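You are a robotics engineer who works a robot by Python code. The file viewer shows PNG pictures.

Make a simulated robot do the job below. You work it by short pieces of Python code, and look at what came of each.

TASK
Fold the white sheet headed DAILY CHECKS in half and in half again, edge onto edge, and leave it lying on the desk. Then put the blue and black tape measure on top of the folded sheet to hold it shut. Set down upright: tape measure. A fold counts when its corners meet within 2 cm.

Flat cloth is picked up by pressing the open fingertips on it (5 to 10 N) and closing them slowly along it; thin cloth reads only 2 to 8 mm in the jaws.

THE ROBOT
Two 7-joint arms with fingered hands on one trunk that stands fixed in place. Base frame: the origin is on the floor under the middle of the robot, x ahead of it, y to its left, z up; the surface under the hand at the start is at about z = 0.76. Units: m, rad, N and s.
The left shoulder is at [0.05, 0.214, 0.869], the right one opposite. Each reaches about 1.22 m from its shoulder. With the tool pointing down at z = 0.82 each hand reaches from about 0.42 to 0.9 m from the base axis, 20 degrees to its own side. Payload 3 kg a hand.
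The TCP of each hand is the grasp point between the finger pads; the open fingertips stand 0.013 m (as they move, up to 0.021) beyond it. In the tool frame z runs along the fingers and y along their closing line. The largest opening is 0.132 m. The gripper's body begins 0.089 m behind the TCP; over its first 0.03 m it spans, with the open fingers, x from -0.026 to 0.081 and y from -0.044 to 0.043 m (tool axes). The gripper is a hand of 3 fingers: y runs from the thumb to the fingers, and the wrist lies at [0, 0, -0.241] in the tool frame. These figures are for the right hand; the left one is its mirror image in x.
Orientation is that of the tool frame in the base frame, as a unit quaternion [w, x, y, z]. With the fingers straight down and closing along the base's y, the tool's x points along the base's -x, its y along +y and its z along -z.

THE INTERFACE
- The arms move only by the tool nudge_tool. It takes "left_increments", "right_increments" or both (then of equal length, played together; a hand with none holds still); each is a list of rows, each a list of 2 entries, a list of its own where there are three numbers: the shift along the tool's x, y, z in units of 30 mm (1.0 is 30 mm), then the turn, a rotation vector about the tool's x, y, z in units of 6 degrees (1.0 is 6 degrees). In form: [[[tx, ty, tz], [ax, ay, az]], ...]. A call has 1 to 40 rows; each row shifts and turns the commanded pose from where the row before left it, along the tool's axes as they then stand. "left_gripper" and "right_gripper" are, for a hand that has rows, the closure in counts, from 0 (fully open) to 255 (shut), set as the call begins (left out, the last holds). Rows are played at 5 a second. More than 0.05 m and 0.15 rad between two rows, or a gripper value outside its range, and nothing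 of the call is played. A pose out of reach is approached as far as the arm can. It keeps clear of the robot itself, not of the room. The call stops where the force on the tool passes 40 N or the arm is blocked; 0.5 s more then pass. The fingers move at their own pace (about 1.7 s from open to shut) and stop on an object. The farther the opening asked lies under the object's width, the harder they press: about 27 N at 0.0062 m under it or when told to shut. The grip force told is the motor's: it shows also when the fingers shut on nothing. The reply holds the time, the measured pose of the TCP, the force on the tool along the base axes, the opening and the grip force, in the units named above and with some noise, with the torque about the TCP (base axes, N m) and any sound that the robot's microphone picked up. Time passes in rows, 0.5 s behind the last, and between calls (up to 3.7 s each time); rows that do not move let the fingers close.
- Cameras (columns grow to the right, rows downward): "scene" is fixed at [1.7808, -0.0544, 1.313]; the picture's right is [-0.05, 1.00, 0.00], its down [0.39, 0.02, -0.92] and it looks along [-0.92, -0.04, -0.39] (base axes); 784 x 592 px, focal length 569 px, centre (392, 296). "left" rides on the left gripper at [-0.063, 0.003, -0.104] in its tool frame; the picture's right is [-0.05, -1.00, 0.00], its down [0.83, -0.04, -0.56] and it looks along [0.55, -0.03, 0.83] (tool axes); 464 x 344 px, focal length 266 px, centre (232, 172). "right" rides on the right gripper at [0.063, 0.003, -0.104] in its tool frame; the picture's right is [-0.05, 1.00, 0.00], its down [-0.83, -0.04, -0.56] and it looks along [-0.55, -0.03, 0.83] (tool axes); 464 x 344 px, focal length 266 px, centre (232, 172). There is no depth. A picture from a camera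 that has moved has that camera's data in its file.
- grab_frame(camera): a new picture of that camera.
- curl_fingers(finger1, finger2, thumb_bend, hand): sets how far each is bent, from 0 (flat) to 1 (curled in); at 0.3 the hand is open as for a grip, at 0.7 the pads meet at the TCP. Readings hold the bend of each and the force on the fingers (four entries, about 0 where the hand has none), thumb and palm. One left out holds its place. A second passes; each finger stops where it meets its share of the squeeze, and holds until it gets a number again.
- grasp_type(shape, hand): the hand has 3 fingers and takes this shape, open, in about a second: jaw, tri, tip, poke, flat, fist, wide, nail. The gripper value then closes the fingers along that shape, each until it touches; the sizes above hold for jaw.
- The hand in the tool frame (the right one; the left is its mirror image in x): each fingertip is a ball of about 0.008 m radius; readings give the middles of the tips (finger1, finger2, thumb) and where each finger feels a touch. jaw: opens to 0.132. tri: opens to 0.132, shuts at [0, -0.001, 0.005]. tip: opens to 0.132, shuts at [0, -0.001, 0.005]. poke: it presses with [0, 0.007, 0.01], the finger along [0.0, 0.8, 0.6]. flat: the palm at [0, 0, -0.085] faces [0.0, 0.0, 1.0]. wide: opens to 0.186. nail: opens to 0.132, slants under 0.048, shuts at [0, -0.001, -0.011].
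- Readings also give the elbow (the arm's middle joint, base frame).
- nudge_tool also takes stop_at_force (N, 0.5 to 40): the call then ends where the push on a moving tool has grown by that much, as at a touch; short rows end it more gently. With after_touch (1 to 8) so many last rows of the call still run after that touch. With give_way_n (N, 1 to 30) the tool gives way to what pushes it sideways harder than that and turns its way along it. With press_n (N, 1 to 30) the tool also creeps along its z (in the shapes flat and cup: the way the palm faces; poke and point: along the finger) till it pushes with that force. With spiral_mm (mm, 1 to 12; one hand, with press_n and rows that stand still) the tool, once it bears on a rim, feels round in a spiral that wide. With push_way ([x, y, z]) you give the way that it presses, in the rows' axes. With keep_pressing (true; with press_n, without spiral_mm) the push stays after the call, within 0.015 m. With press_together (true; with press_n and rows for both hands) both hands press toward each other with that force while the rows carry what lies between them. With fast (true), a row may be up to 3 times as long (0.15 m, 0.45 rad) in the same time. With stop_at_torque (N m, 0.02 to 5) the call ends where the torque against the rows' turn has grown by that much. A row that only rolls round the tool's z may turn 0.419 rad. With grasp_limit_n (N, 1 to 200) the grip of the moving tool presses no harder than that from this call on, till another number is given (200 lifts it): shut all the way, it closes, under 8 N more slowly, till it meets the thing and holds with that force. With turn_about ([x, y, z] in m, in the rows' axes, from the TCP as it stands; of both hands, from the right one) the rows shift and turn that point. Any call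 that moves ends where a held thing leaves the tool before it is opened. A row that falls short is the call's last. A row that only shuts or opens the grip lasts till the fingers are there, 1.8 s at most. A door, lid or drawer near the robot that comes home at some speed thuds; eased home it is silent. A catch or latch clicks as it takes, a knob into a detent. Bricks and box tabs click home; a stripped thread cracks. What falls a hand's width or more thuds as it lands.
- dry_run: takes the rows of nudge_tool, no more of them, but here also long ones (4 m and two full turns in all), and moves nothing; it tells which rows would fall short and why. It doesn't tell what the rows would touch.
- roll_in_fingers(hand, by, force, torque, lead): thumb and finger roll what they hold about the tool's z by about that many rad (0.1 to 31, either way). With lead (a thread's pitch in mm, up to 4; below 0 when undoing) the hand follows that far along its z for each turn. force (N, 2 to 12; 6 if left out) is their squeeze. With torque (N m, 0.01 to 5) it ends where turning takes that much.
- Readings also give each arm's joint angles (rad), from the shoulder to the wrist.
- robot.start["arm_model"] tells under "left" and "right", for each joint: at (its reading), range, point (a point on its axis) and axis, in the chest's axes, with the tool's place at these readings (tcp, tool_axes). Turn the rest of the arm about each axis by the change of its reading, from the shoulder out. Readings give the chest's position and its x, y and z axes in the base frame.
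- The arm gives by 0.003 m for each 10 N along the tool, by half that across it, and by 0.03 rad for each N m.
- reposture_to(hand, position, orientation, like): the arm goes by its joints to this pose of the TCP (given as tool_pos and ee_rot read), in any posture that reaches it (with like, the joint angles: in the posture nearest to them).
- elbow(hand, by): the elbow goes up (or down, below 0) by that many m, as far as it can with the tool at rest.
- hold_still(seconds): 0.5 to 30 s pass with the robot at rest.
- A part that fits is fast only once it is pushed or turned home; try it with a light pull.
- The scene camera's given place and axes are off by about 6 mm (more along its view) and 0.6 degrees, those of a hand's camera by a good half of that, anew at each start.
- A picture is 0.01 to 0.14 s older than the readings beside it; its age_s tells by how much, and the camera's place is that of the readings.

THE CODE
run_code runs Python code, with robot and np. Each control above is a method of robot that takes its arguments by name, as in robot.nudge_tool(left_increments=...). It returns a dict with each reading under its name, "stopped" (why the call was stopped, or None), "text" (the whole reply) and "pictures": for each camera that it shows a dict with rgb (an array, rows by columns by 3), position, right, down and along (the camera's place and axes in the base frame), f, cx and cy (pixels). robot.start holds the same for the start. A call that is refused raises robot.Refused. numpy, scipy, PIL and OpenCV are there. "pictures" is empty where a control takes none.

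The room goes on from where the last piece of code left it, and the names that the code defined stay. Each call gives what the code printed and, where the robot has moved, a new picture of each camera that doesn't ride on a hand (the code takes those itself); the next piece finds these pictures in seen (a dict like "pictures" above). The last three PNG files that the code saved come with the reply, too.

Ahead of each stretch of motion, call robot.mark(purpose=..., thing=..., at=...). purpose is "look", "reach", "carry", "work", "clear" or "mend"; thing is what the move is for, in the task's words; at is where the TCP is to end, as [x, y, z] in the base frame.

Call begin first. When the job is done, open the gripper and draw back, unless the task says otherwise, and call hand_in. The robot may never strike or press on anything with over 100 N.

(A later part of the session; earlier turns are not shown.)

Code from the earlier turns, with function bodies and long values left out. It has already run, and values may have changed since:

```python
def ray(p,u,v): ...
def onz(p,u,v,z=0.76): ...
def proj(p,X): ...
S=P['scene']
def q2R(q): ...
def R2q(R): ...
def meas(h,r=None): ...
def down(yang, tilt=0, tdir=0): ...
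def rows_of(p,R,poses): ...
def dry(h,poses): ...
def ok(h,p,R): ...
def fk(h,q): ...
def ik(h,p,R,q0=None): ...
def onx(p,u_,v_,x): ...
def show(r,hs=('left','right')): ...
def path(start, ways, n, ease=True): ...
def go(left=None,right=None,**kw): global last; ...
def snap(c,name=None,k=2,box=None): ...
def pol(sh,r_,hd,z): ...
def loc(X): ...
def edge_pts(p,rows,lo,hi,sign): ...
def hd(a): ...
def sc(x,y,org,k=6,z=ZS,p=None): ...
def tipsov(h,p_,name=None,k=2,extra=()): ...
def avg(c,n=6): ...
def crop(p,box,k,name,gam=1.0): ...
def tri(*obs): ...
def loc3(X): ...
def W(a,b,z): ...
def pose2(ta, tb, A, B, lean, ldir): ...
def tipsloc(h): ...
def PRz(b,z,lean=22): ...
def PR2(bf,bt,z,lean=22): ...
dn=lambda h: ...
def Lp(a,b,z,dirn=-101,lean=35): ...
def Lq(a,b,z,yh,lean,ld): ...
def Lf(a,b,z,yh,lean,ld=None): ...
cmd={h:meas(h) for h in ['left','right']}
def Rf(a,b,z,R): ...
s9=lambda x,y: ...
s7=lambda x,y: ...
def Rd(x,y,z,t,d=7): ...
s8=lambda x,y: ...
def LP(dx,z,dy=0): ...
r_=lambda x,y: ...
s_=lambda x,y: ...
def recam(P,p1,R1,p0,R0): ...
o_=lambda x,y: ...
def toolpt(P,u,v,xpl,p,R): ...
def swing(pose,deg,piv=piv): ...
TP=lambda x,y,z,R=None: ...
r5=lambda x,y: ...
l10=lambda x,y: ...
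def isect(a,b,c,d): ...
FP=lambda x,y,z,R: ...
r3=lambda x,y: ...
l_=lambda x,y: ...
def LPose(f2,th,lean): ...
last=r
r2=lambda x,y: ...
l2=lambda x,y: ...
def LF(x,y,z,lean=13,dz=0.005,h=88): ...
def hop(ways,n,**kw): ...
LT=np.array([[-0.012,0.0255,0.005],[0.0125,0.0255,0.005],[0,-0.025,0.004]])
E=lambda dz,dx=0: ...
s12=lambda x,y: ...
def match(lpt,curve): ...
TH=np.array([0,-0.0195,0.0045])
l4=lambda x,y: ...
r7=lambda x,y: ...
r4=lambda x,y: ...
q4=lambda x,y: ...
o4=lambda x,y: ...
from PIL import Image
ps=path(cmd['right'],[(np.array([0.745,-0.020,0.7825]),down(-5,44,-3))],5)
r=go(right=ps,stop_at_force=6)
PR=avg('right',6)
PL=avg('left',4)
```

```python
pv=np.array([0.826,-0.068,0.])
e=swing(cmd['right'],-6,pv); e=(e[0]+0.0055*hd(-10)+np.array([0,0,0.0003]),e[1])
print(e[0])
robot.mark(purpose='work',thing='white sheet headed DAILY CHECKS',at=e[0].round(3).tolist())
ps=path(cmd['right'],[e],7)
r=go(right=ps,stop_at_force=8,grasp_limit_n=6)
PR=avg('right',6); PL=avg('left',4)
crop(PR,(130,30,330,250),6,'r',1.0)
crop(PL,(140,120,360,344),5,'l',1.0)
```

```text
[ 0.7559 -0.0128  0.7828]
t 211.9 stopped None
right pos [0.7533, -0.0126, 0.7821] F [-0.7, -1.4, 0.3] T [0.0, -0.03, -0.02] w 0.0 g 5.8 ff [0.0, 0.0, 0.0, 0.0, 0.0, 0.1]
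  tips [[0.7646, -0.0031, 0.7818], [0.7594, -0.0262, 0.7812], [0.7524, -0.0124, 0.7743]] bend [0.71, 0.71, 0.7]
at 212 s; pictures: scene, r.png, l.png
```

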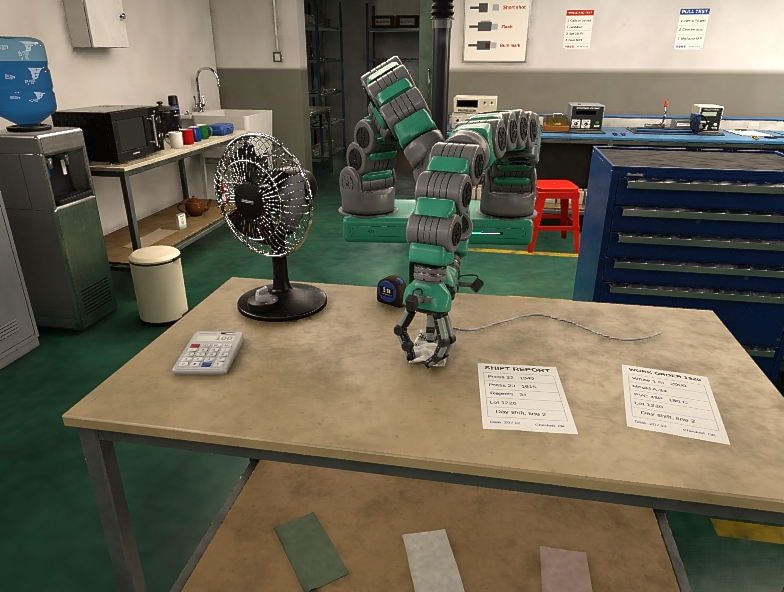

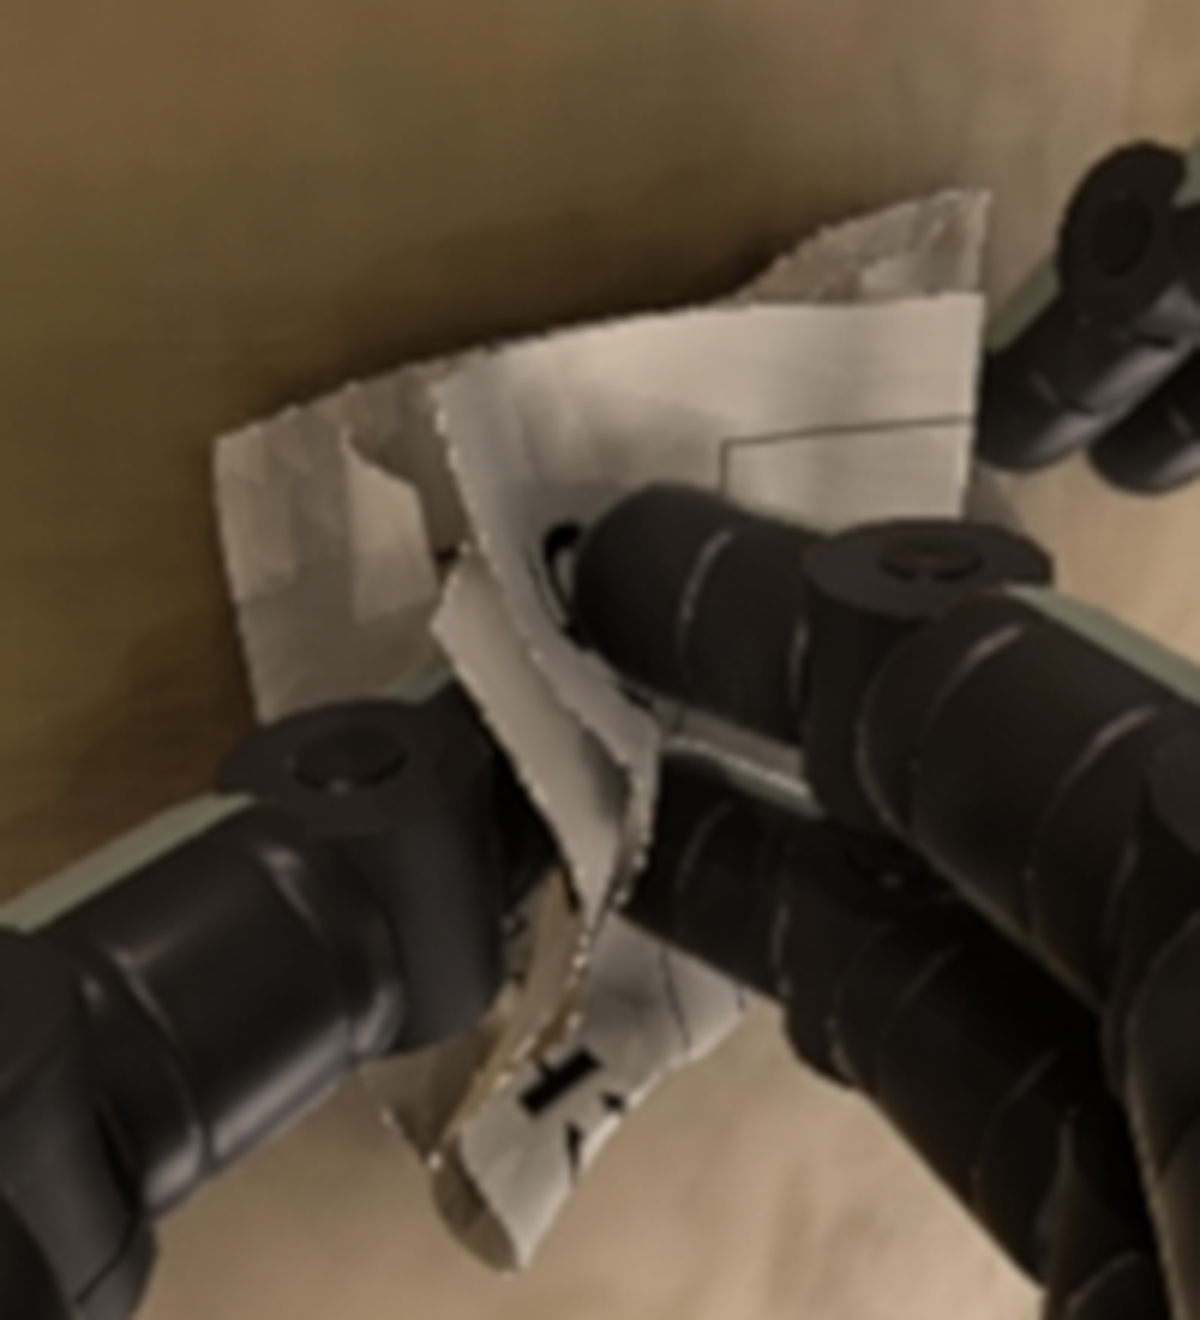

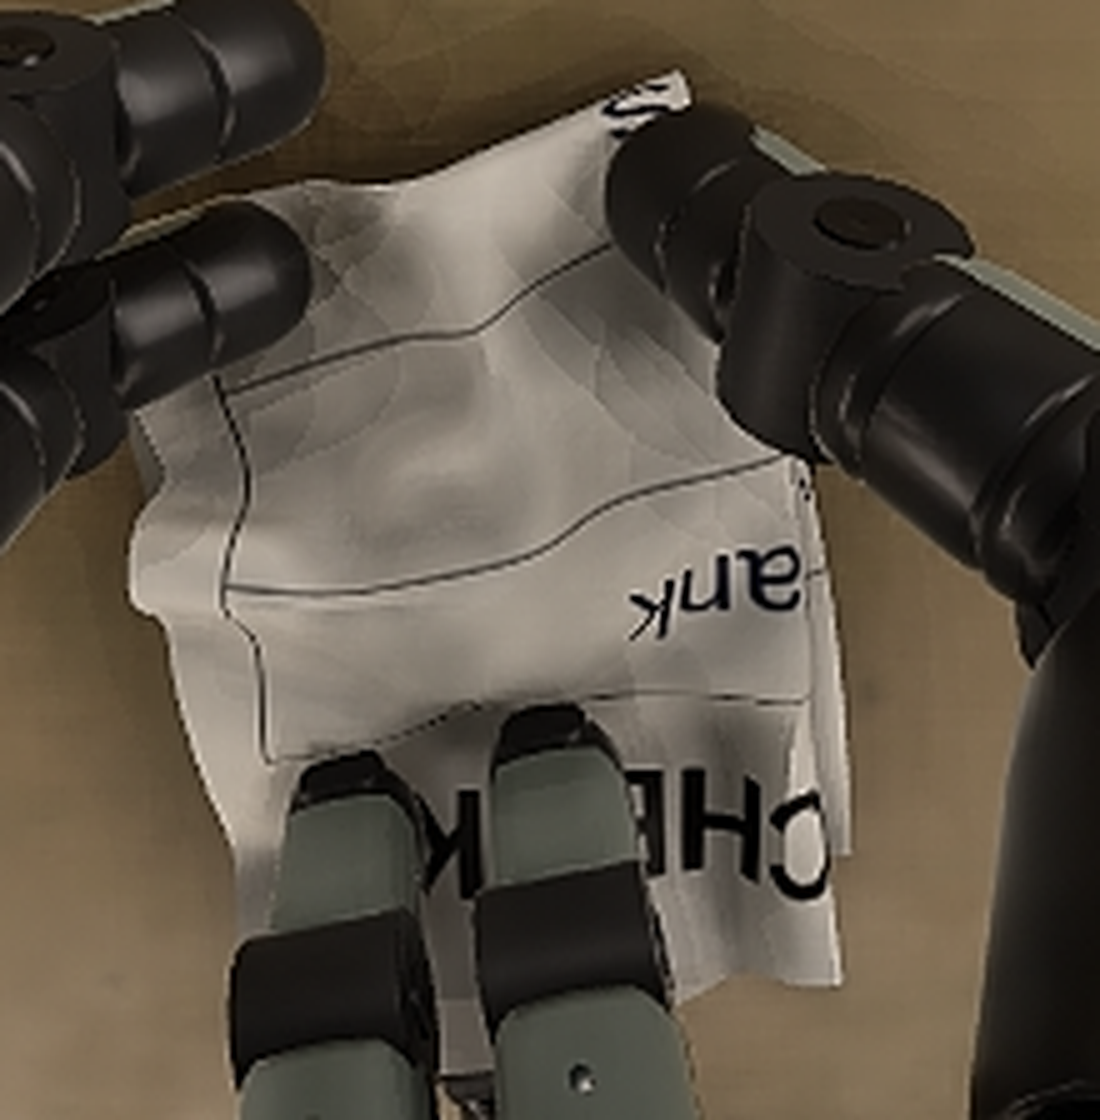

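```python
for nm,px,zs in [('foot',(166,103.3),[0.762,0.765]),('hinge open',(295,62),[0.763,0.766]),('leaf',(187.5,101.7),[0.765,0.77,0.775]),('outer',(202,95),[0.778,0.783,0.788]),('inner',(202,134),[0.778,0.783,0.788])]:
    print(nm,[np.round(onz(PR,px[0],px[1],z),4).tolist() for z in zs])
print('flap crease',tri((PR,217,242),(PL,308.4,317)))
print('foot crease',onz(PL,310,291,0.763), onz(PL,310,291,0.766))
crop(PR,(155,75,235,165),14,'r',0.8)
```

```text
foot [[0.7425, 0.0171, 0.762], [0.741, 0.0185, 0.765]]
hinge open [[0.8305, 0.0016, 0.763], [0.8264, 0.0035, 0.766]]
leaf [[0.7507, 0.0145, 0.765], [0.7478, 0.0169, 0.77], [0.7449, 0.0193, 0.775]]
outer [[0.7501, 0.0202, 0.778], [0.7468, 0.0226, 0.783], [0.7435, 0.0251, 0.788]]
inner [[0.7449, 0.0056, 0.778], [0.742, 0.0089, 0.783], [0.739, 0.0122, 0.788]]
flap crease (array([ 0.7305, -0.0475,  0.7847]), [array([0.1, 0.7]), array([-0.5, -0.4])])
foot crease [ 0.7239 -0.0524  0.763 ] [ 0.7271 -0.0527  0.766 ]
at 212 s; pictures: r.png
```

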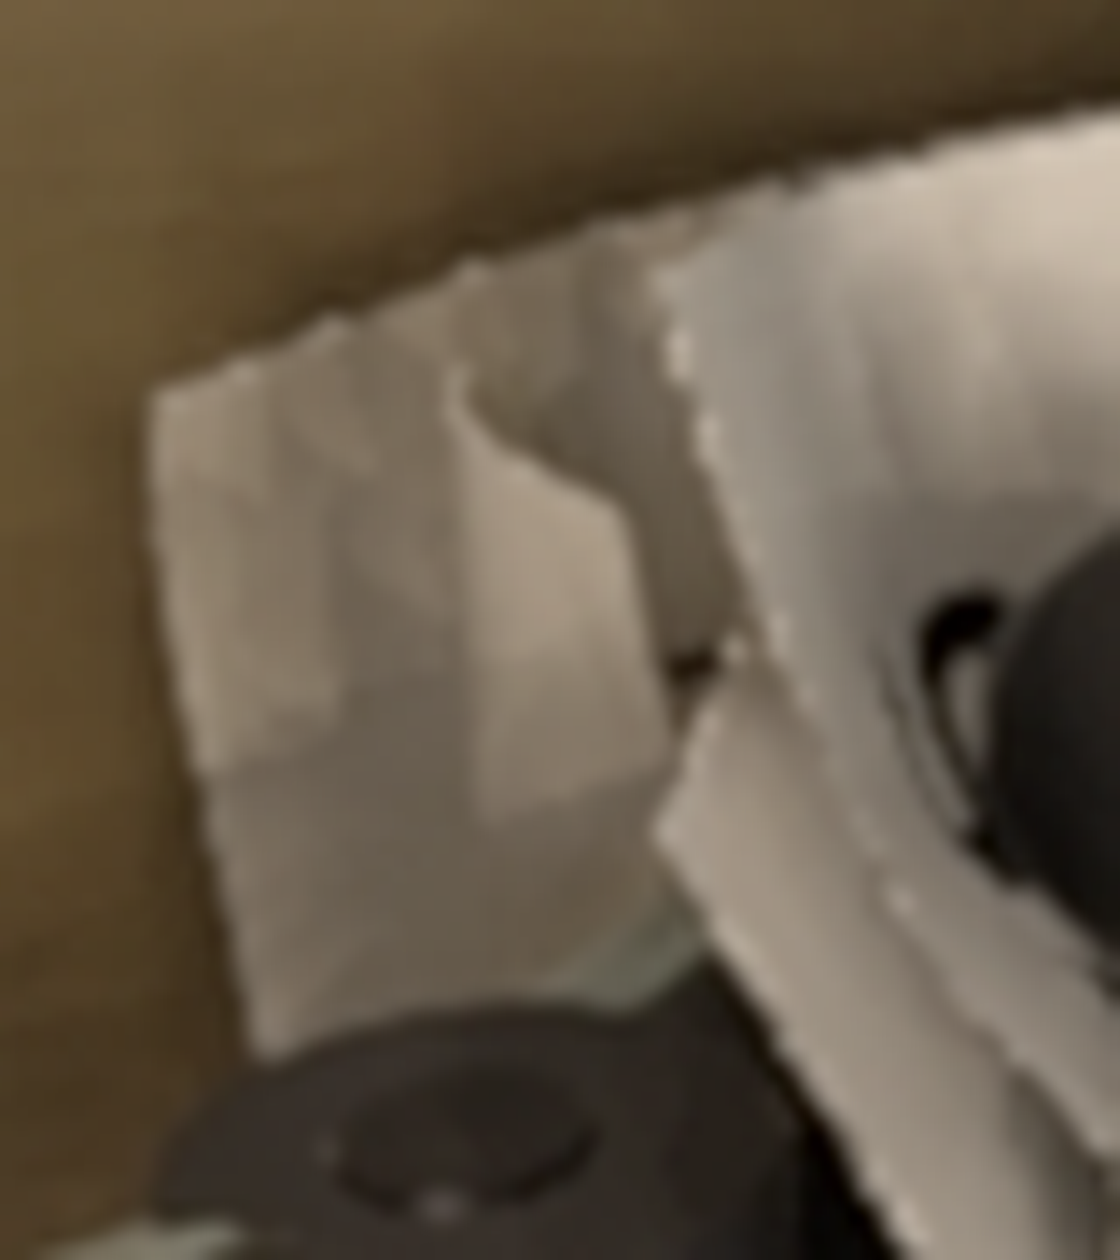

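```python
K0=cmd['right']; a=hd(-11); Z=np.array([0,0,1.])
Rk=down(-11,48,-9)
print(np.round(K0[1],3)); print(np.round(down(-11,44,-9),3))
ways=[(K0[0]-0.002*a+0.006*Z,K0[1]),(K0[0]+0.002*a+0.0125*Z,Rk),(K0[0]+0.009*a+0.012*Z,Rk)]
ps=path(K0,ways,7)
t=dry('right',ps); print('short' in t)
robot.mark(purpose='mend',thing='white sheet headed DAILY CHECKS',at=ways[-1][0].round(3).tolist())
r=go(right=ps,stop_at_force=6)
PR=avg('right',6); PL=avg('left',4)
crop(PR,(130,30,330,250),6,'r',0.9)
crop(PL,(140,120,360,344),5,'l',1.0)
```

```text
[[ 0.181  0.705  0.686]
 [ 0.983 -0.147 -0.109]
 [ 0.024  0.694 -0.719]]
[[ 0.181  0.705  0.686]
 [ 0.983 -0.147 -0.109]
 [ 0.024  0.694 -0.719]]
False
t 213.8 stopped None
right pos [0.7618, -0.0153, 0.7942] F [-1.3, 0.3, 0.9] T [-0.02, 0.01, -0.02] w 0.0 g 6.1 ff [0.0, 0.1, 0.1, 0.1, 0.0, 0.0]
  tips [[0.7722, -0.0048, 0.7941], [0.7679, -0.0289, 0.7939], [0.7614, -0.0152, 0.7863]] bend [0.71, 0.71, 0.7]
at 214 s; pictures: scene, r.png, l.png
```

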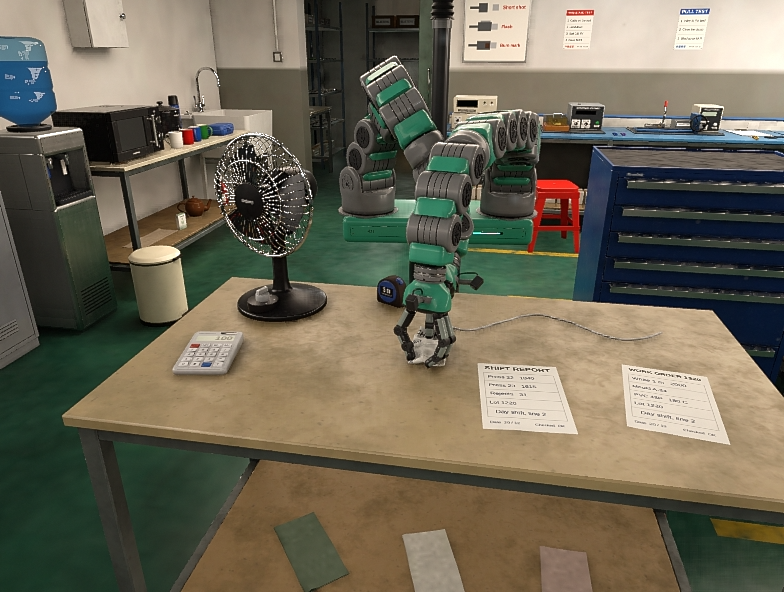

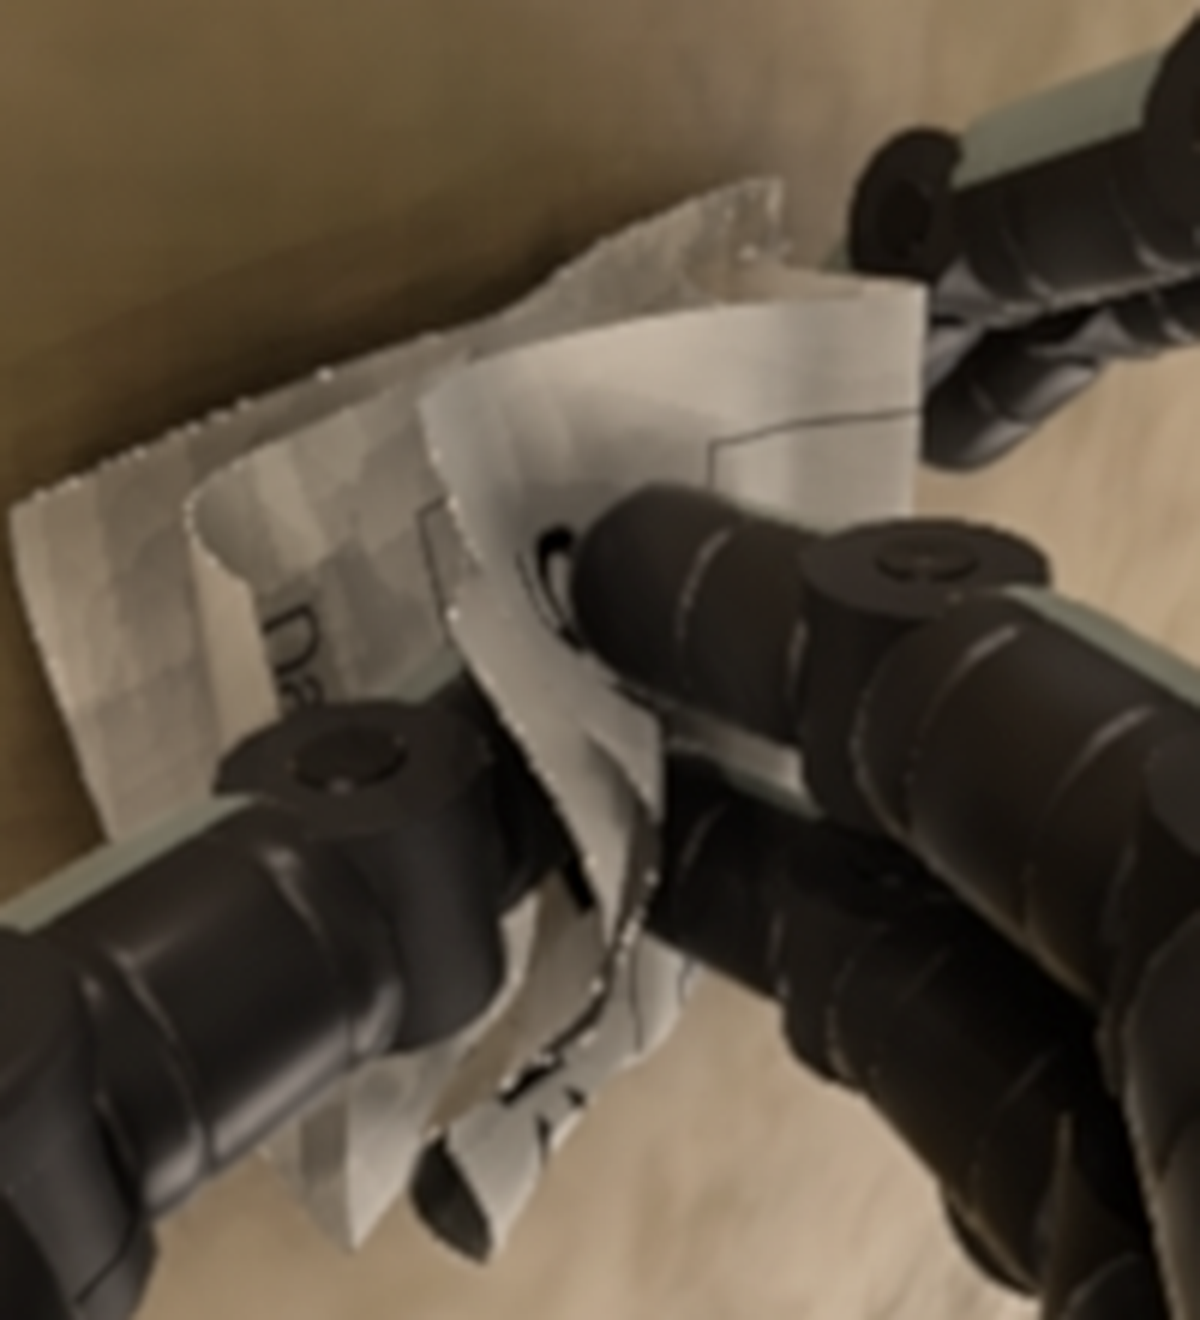

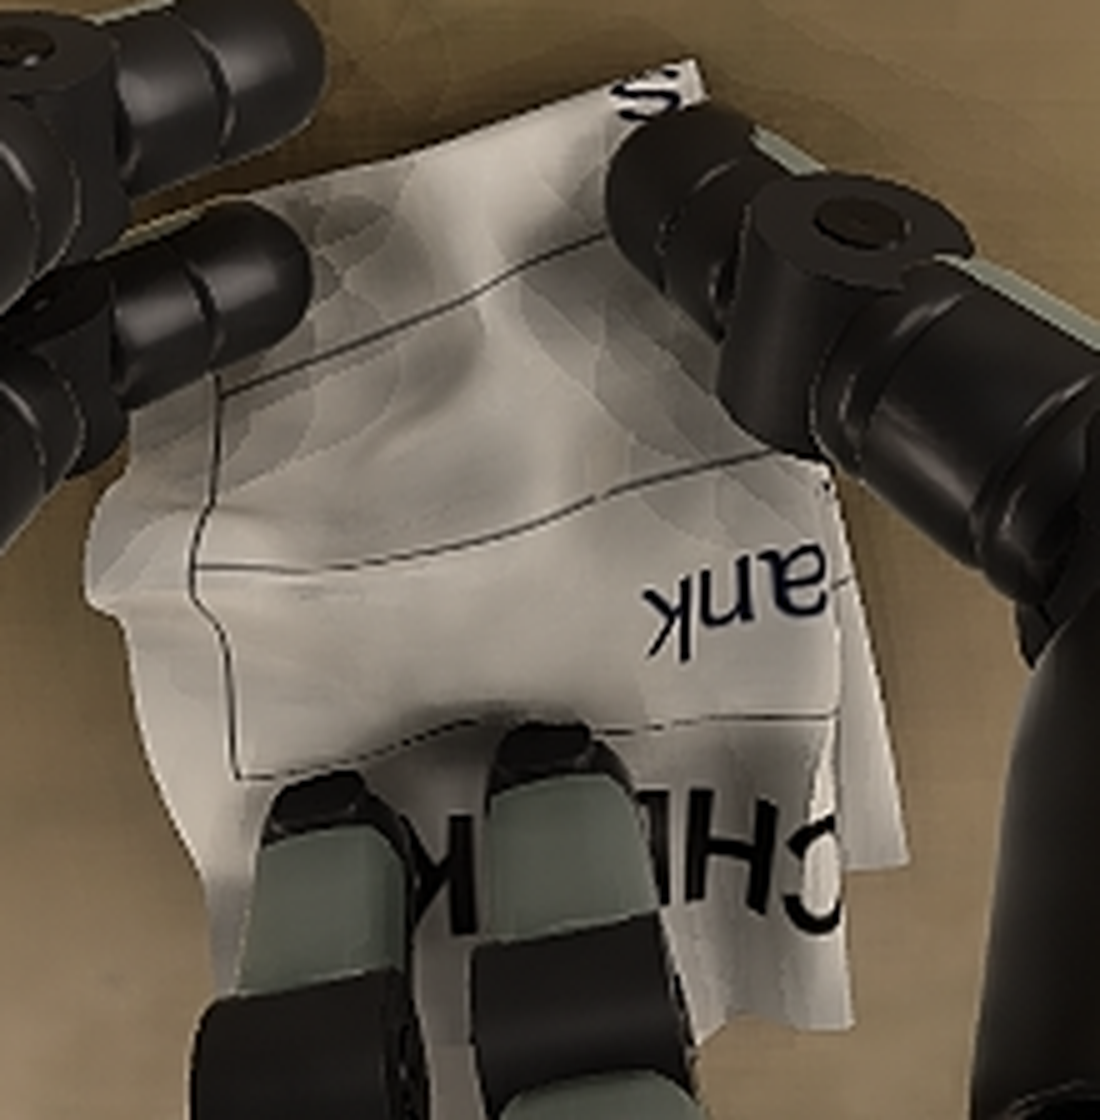

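```python
print(PR['position'])
for nm,px,zs in [('foot',(132,115),[0.762,0.765]),('apex',(161.5,115),[0.766,0.77,0.774]),('leaf corner',(170.5,126.5),[0.77,0.774,0.778]),('leaf edge',(176,149),[0.77,0.774,0.778]),('D',(178,135),[0.763]),('frame',(200,115.5),[0.763]),('outer',(200,97),[0.792,0.797,0.802]),('inner',(205,132),[0.792,0.797,0.802]),('hump',(284,78),[0.775,0.78,0.785])]:
    print(nm,[np.round(onz(PR,px[0],px[1],z),4).tolist() for z in zs])
print('foot crease',tri((PR,189,238.5),(PL,321.8,292.8)))
print('flap crease',tri((PR,211,240.5),(PL,310.6,325.5)))
print('hump',tri((PR,284,78),(PL,158,241)))
crop(PR,(125,85,225,175),12,'r',0.8)
```

```text
[0.7001 0.0583 0.8672]
foot [[0.7421, 0.0117, 0.762], [0.7409, 0.013, 0.765]]
apex [[0.7529, 0.0067, 0.766], [0.7508, 0.0088, 0.77], [0.7487, 0.0108, 0.774]]
leaf corner [[0.7528, 0.0018, 0.77], [0.7507, 0.0041, 0.774], [0.7485, 0.0065, 0.778]]
leaf edge [[0.7512, -0.0097, 0.77], [0.7491, -0.0069, 0.774], [0.747, -0.0041, 0.778]]
D [[0.7588, -0.0085, 0.763]]
frame [[0.7752, -0.0064, 0.763]]
outer [[0.7567, 0.018, 0.792], [0.7529, 0.0207, 0.797], [0.7492, 0.0234, 0.802]]
inner [[0.7544, 0.0041, 0.792], [0.7507, 0.0077, 0.797], [0.7471, 0.0113, 0.802]]
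hump [[0.8364, -0.0106, 0.775], [0.829, -0.0068, 0.78], [0.8216, -0.0031, 0.785]]
foot crease (array([ 0.7349, -0.0588,  0.7761]), [array([0.2, 1.1]), array([-1. , -0.7])])
flap crease (array([ 0.7373, -0.0481,  0.7947]), [array([0.2, 1. ]), array([-0.9, -0.7])])
hump (array([0.8099, 0.0003, 0.7916]), [array([-2. ,  4.5]), array([-5.4, -0.1])])
at 214 s; pictures: r.png
```

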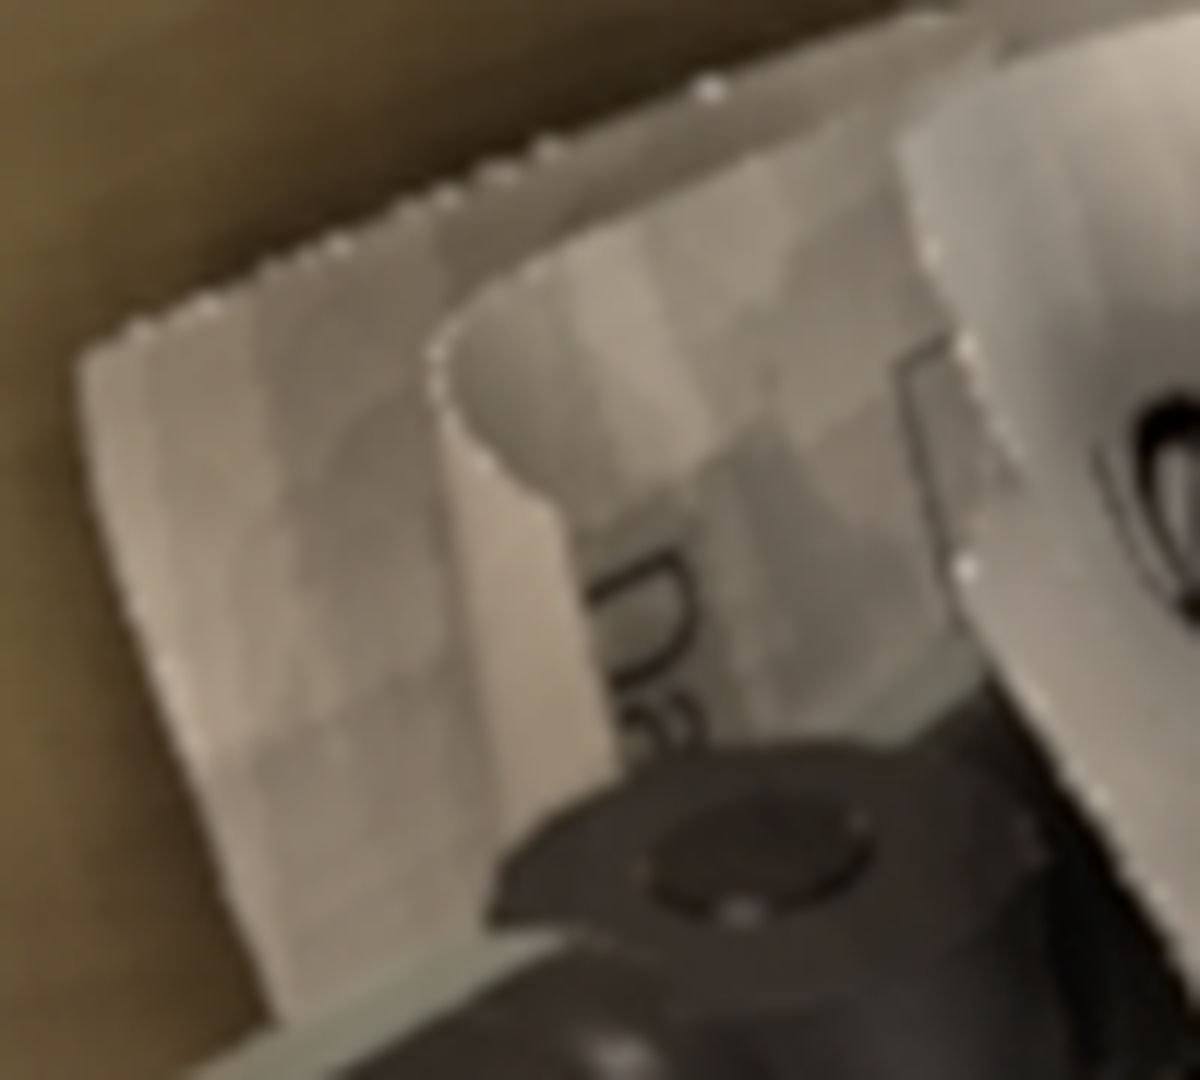

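```python
lat=hd(79)
ways=[(K0[0]+0.0105*a+0.009*Z,Rk),(K0[0]+0.0075*a+0.005*Z-0.0005*lat,down(-11,46,-9)),(K0[0]+0.004*a+0.0015*Z-0.001*lat,K0[1]),(K0[0]+0.002*a-0.0025*Z-0.001*lat,K0[1])]
ps=path(cmd['right'],ways,9)
robot.mark(purpose='work',thing='white sheet headed DAILY CHECKS',at=[0.755,-0.014,0.778])
r=go(right=ps,stop_at_force=5,grasp_limit_n=8)
PR=avg('right',6); PL=avg('left',4)
crop(PR,(130,30,330,250),6,'r',0.9)
crop(PL,(140,120,360,344),5,'l',1.0)
```

```text
t 216.1 stopped None
right pos [0.7548, -0.0155, 0.7789] F [0.1, -0.2, 1.9] T [-0.04, -0.01, 0.05] w 0.0 g 8.2 ff [0.0, 0.0, 0.1, 0.0, 0.0, 0.0]
  tips [[0.7651, -0.005, 0.7782], [0.7593, -0.0285, 0.7763], [0.7532, -0.0151, 0.7709]] bend [0.71, 0.71, 0.7]
at 216 s; pictures: scene, r.png, l.png
```

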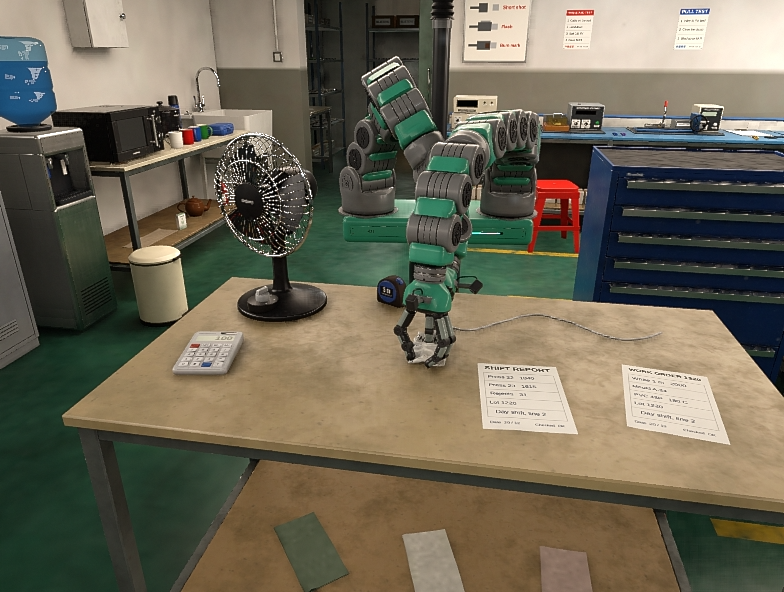

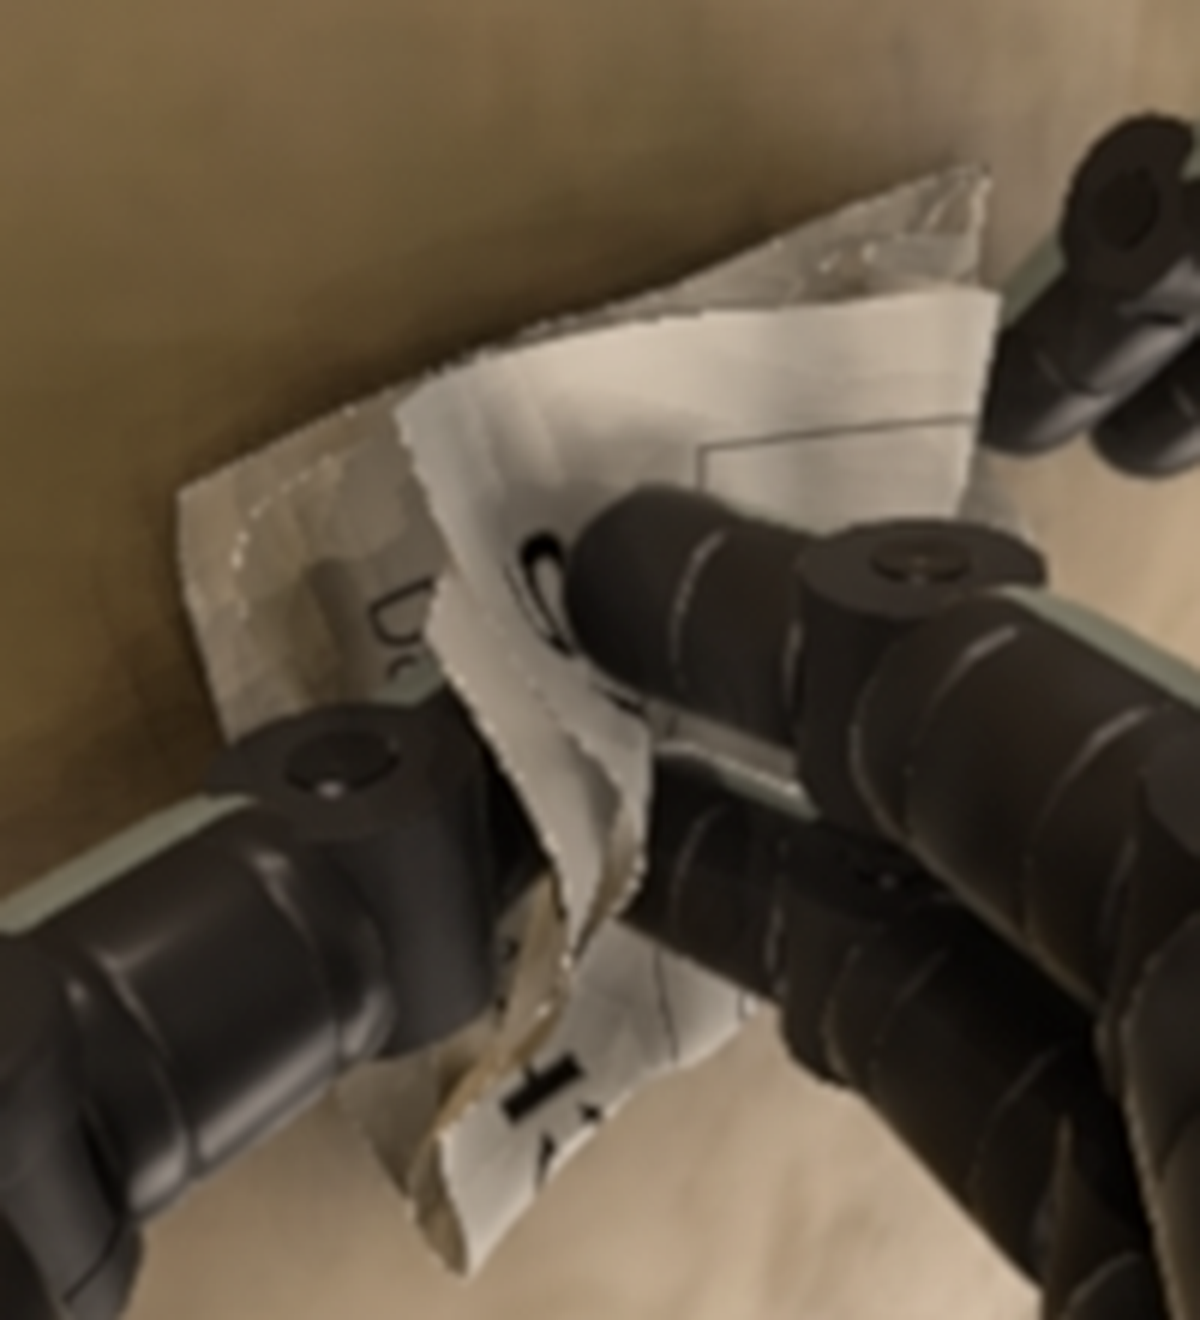

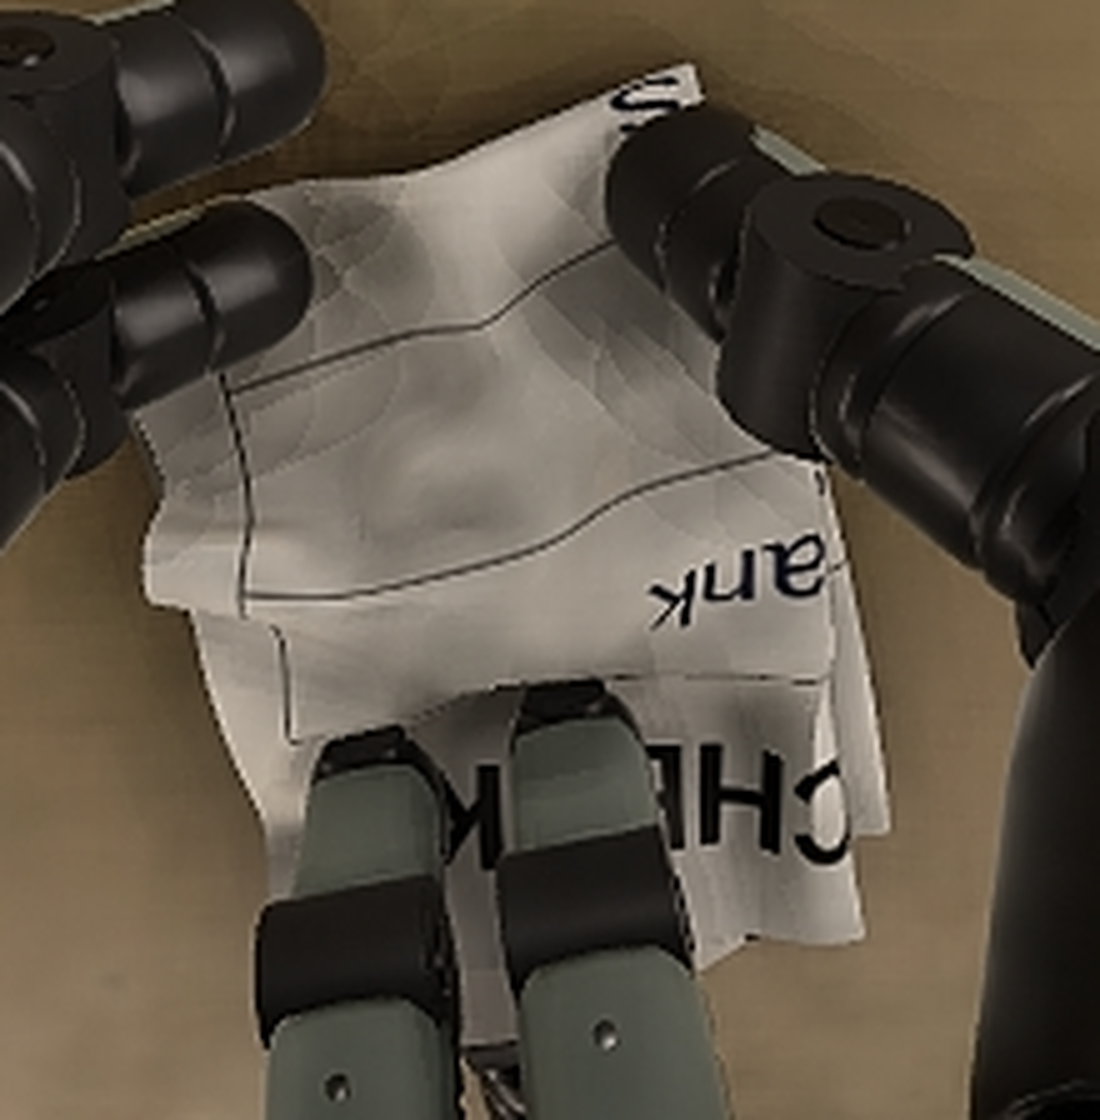

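```python
r=go(right=[cmd['right']]*4,press_n=6,push_way=dn('right'),keep_pressing=True)
PR=avg('right',6); PL=avg('left',4)
crop(PR,(130,30,330,250),6,'r',0.9)
crop(PL,(140,120,360,344),5,'l',1.0)
print(cmd['right'][0])
```

```text
t 217.1 stopped None
right pos [0.7562, -0.0165, 0.7765] F [0.8, 0.3, 1.9] T [-0.02, 0.0, 0.0] w 0.0 g 8.6 ff [0.0, 0.0, 0.1, 0.0, 0.1, 0.0]
  tips [[0.7665, -0.006, 0.7758], [0.7607, -0.0295, 0.7739], [0.7552, -0.0162, 0.7685]] bend [0.71, 0.71, 0.7]
[ 0.7562 -0.0165  0.7765]
at 217 s; pictures: scene, r.png, l.png
```

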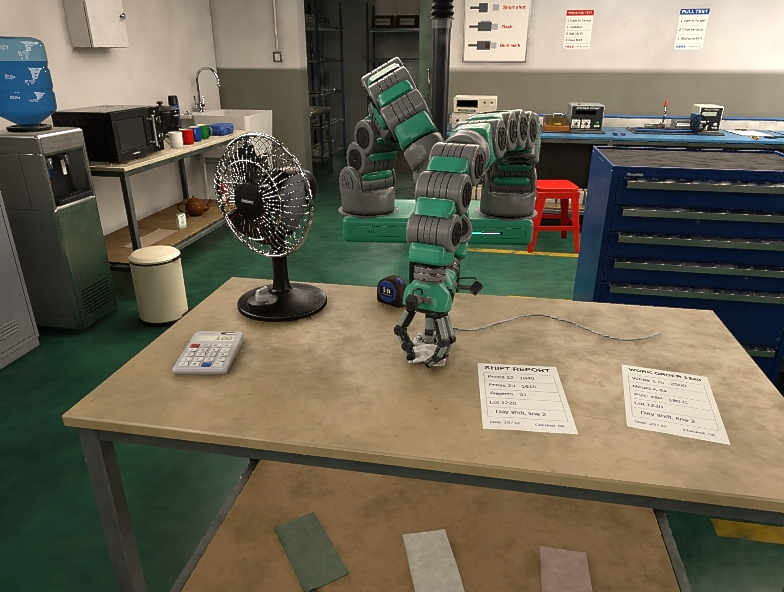

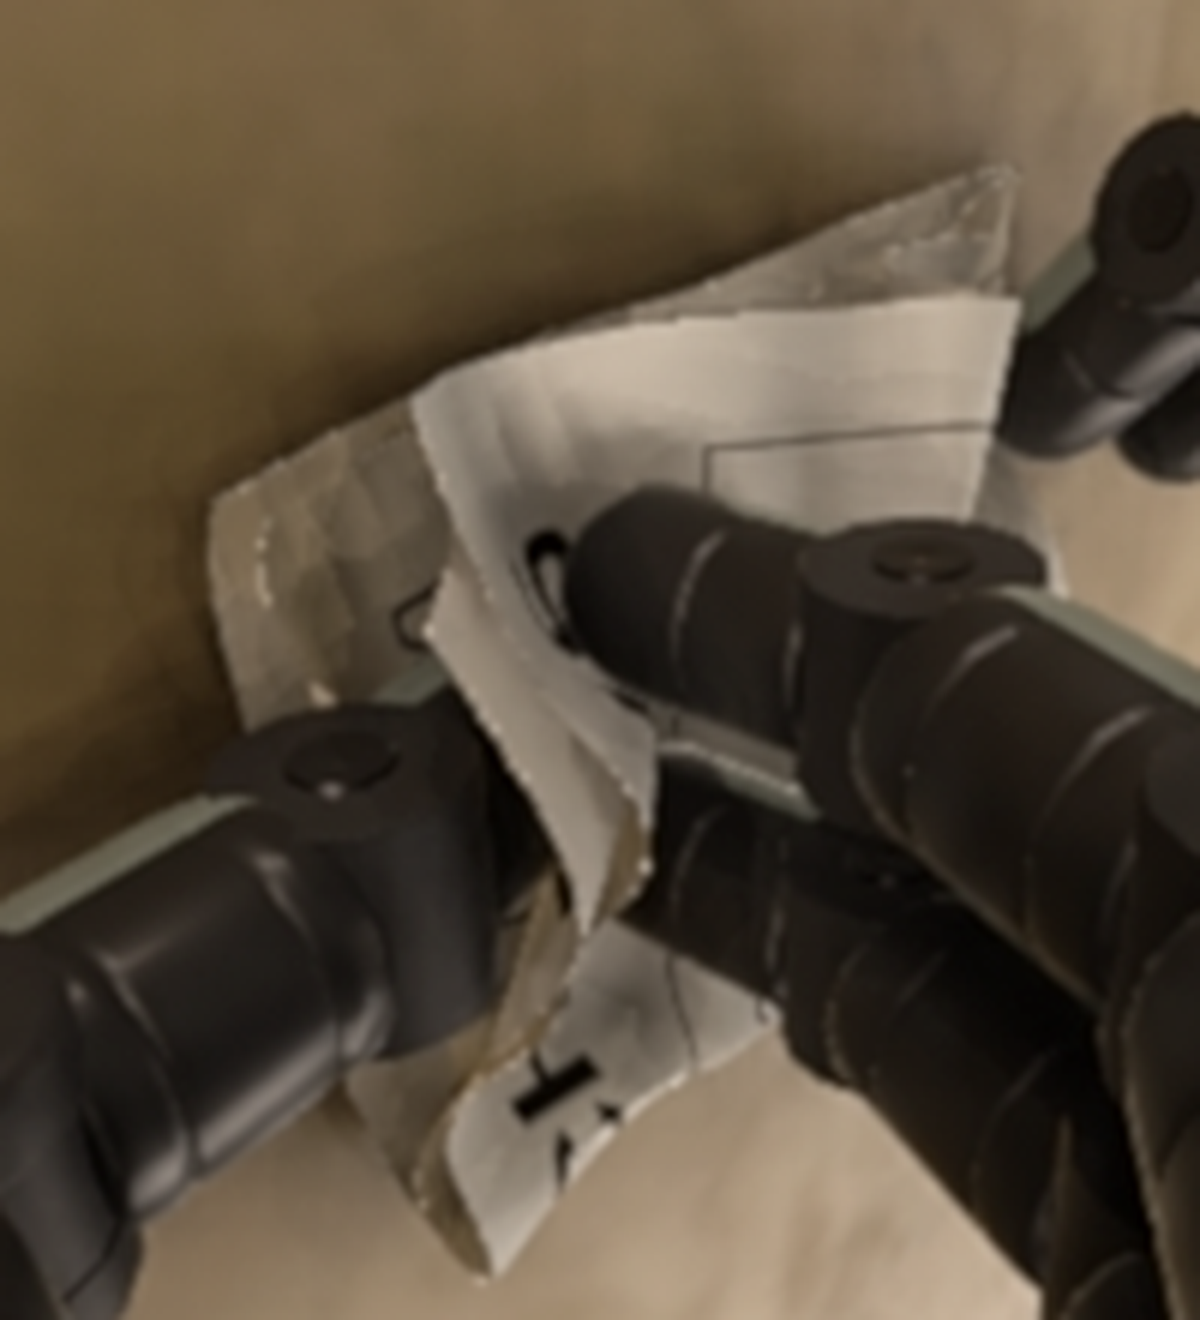

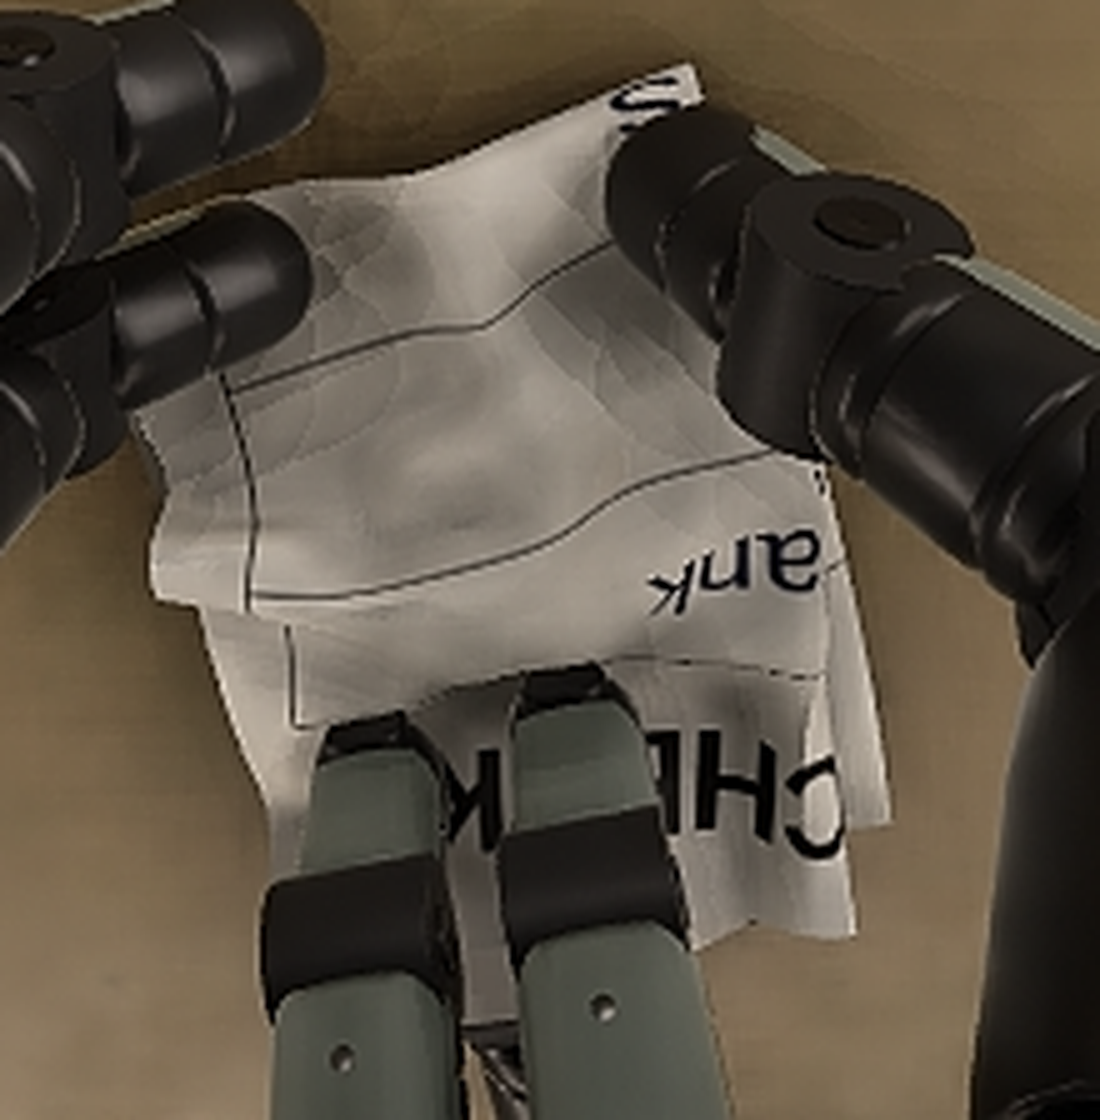

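```python
print(r['text'][:1500])
print(PR['position'],PR.get('age_s'))
for nm,px,zs in [('foot',(165.5,113),[0.761,0.765]),('leaf corner',(173,124),[0.764,0.768]),('hinge open',(300,58.5),[0.763,0.766]),('outer',(198.5,96.5),[0.774,0.778,0.783]),('inner',(201,134.5),[0.774,0.778,0.783]),('hump',(300,80),[0.772,0.776,0.78])]:
    print(nm,[np.round(onz(PR,px[0],px[1],z),4).tolist() for z in zs])
print('foot crease',onz(PL,318,285,0.763),onz(PL,318,285,0.768))
print('flap crease',tri((PR,211.5,243),(PL,311,307)))
print('hump',tri((PR,300,80),(PL,170.5,238)))
```

```text
t: 217.1
left_tool_pos: [0.8248, -0.0438, 0.7741]
left_ee_rot: [0.106, 0.233, 0.967, -0.013]
left_wrist_force: [0.3, 2.0, 18.3]
left_mean force: [-0.39, 1.94, 18.48]
left_still pressing with: 18
left_wrist_torque: [0.22, 0.08, -0.02]
left_grip_width: 0.0318
left_grasp_force: 0.2
left_shape: jaw
left_bend: [0.62, 0.61, 0.61]
left_finger forces: [0.0, 5.3, 0.1, 0.1, 5.6, 0.0]
left_fingertips: [[-0.0117, 0.0219, 0.0052], [0.0123, 0.0234, 0.0024], [0.0, -0.0227, 0.0033]]
left_touch: [-, [0.0165, 0.0215, 0.0121], [0.0043, -0.0235, 0.0145]]
left_joint angles: [-0.005, 0.424, -0.22, 0.119, 0.119, 0.384, 1.503]
left_elbow: [0.5496, 0.0701, 1.1443]
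right_tool_pos: [0.7562, -0.0165, 0.7765]
right_ee_rot: [0.284, 0.714, 0.59, 0.246]
right_wrist_force: [0.8, 0.3, 1.9]
right_mean force: [0.7, 0.08, 2.18]
right_still pressing with: 6
right_wrist_torque: [-0.02, 0.0, 0.0]
right_grip_width: 0.0
right_grasp_force: 8.6
right_shape: jaw
right_bend: [0.71, 0.71, 0.7]
right_finger forces: [0.0, 0.0, 0.1, 0.0, 0.1, 0.0]
right_fingertips: [[0.0122, 0.0053, 0.0064], [-0.012, 0.0032, 0.0065], [0.0, -0.0063, 0.005]]
right_joint angles: [-0.728, 0.265, 0.384, 0.438, 0.93, -0.236, -0.962]
right_elbow: [0.4541, -0.0874, 1.1828]
right joints allow a turn about the tool's z of: [4.189, -0.524]
chest position: [-0.0007, 0.0003, 0.9541]
chest axes: [[1.0, 0.0, 0.0002], [0.0, 1.0, 0.0], [-0.0002, 0.0, 1.0]]
[0.6977 0.0576 0.8552] 0.048
foot [[0.741, 0.0122, 0.761], [0.7391, 0.0141, 0.765]]
leaf corner [[0.7409, 0.0079, 0.764], [0.739, 0.0101, 0.768]]
hinge open [[0.8316, 0.001, 0.763], [0.8272, 0.0029, 0.766]]
outer [[0.75, 0.0176, 0.774], [0.7475, 0.0196, 0.778], [0.7442, 0.022, 0.783]]
inner [[0.746, 0.0029, 0.774], [0.7437, 0.0056, 0.778], [0.7407, 0.009, 0.783]]
hump [[0.8179, -0.0048, 0.772], [0.8122, -0.0018, 0.776], [0.8064, 0.0012, 0.78]]
foot crease [ 0.7267 -0.0585  0.763 ] [ 0.732  -0.0587  0.768 ]
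flap crease (array([ 0.73  , -0.0505,  0.7787]), [array([0.1, 0.8]), array([-0.6, -0.5])])
hump (array([0.8034, 0.0002, 0.7808]), [array([-2. ,  4.6]), array([-4.7, -0.2])])
at 217 s; pictures: none, as the robot has not moved
```

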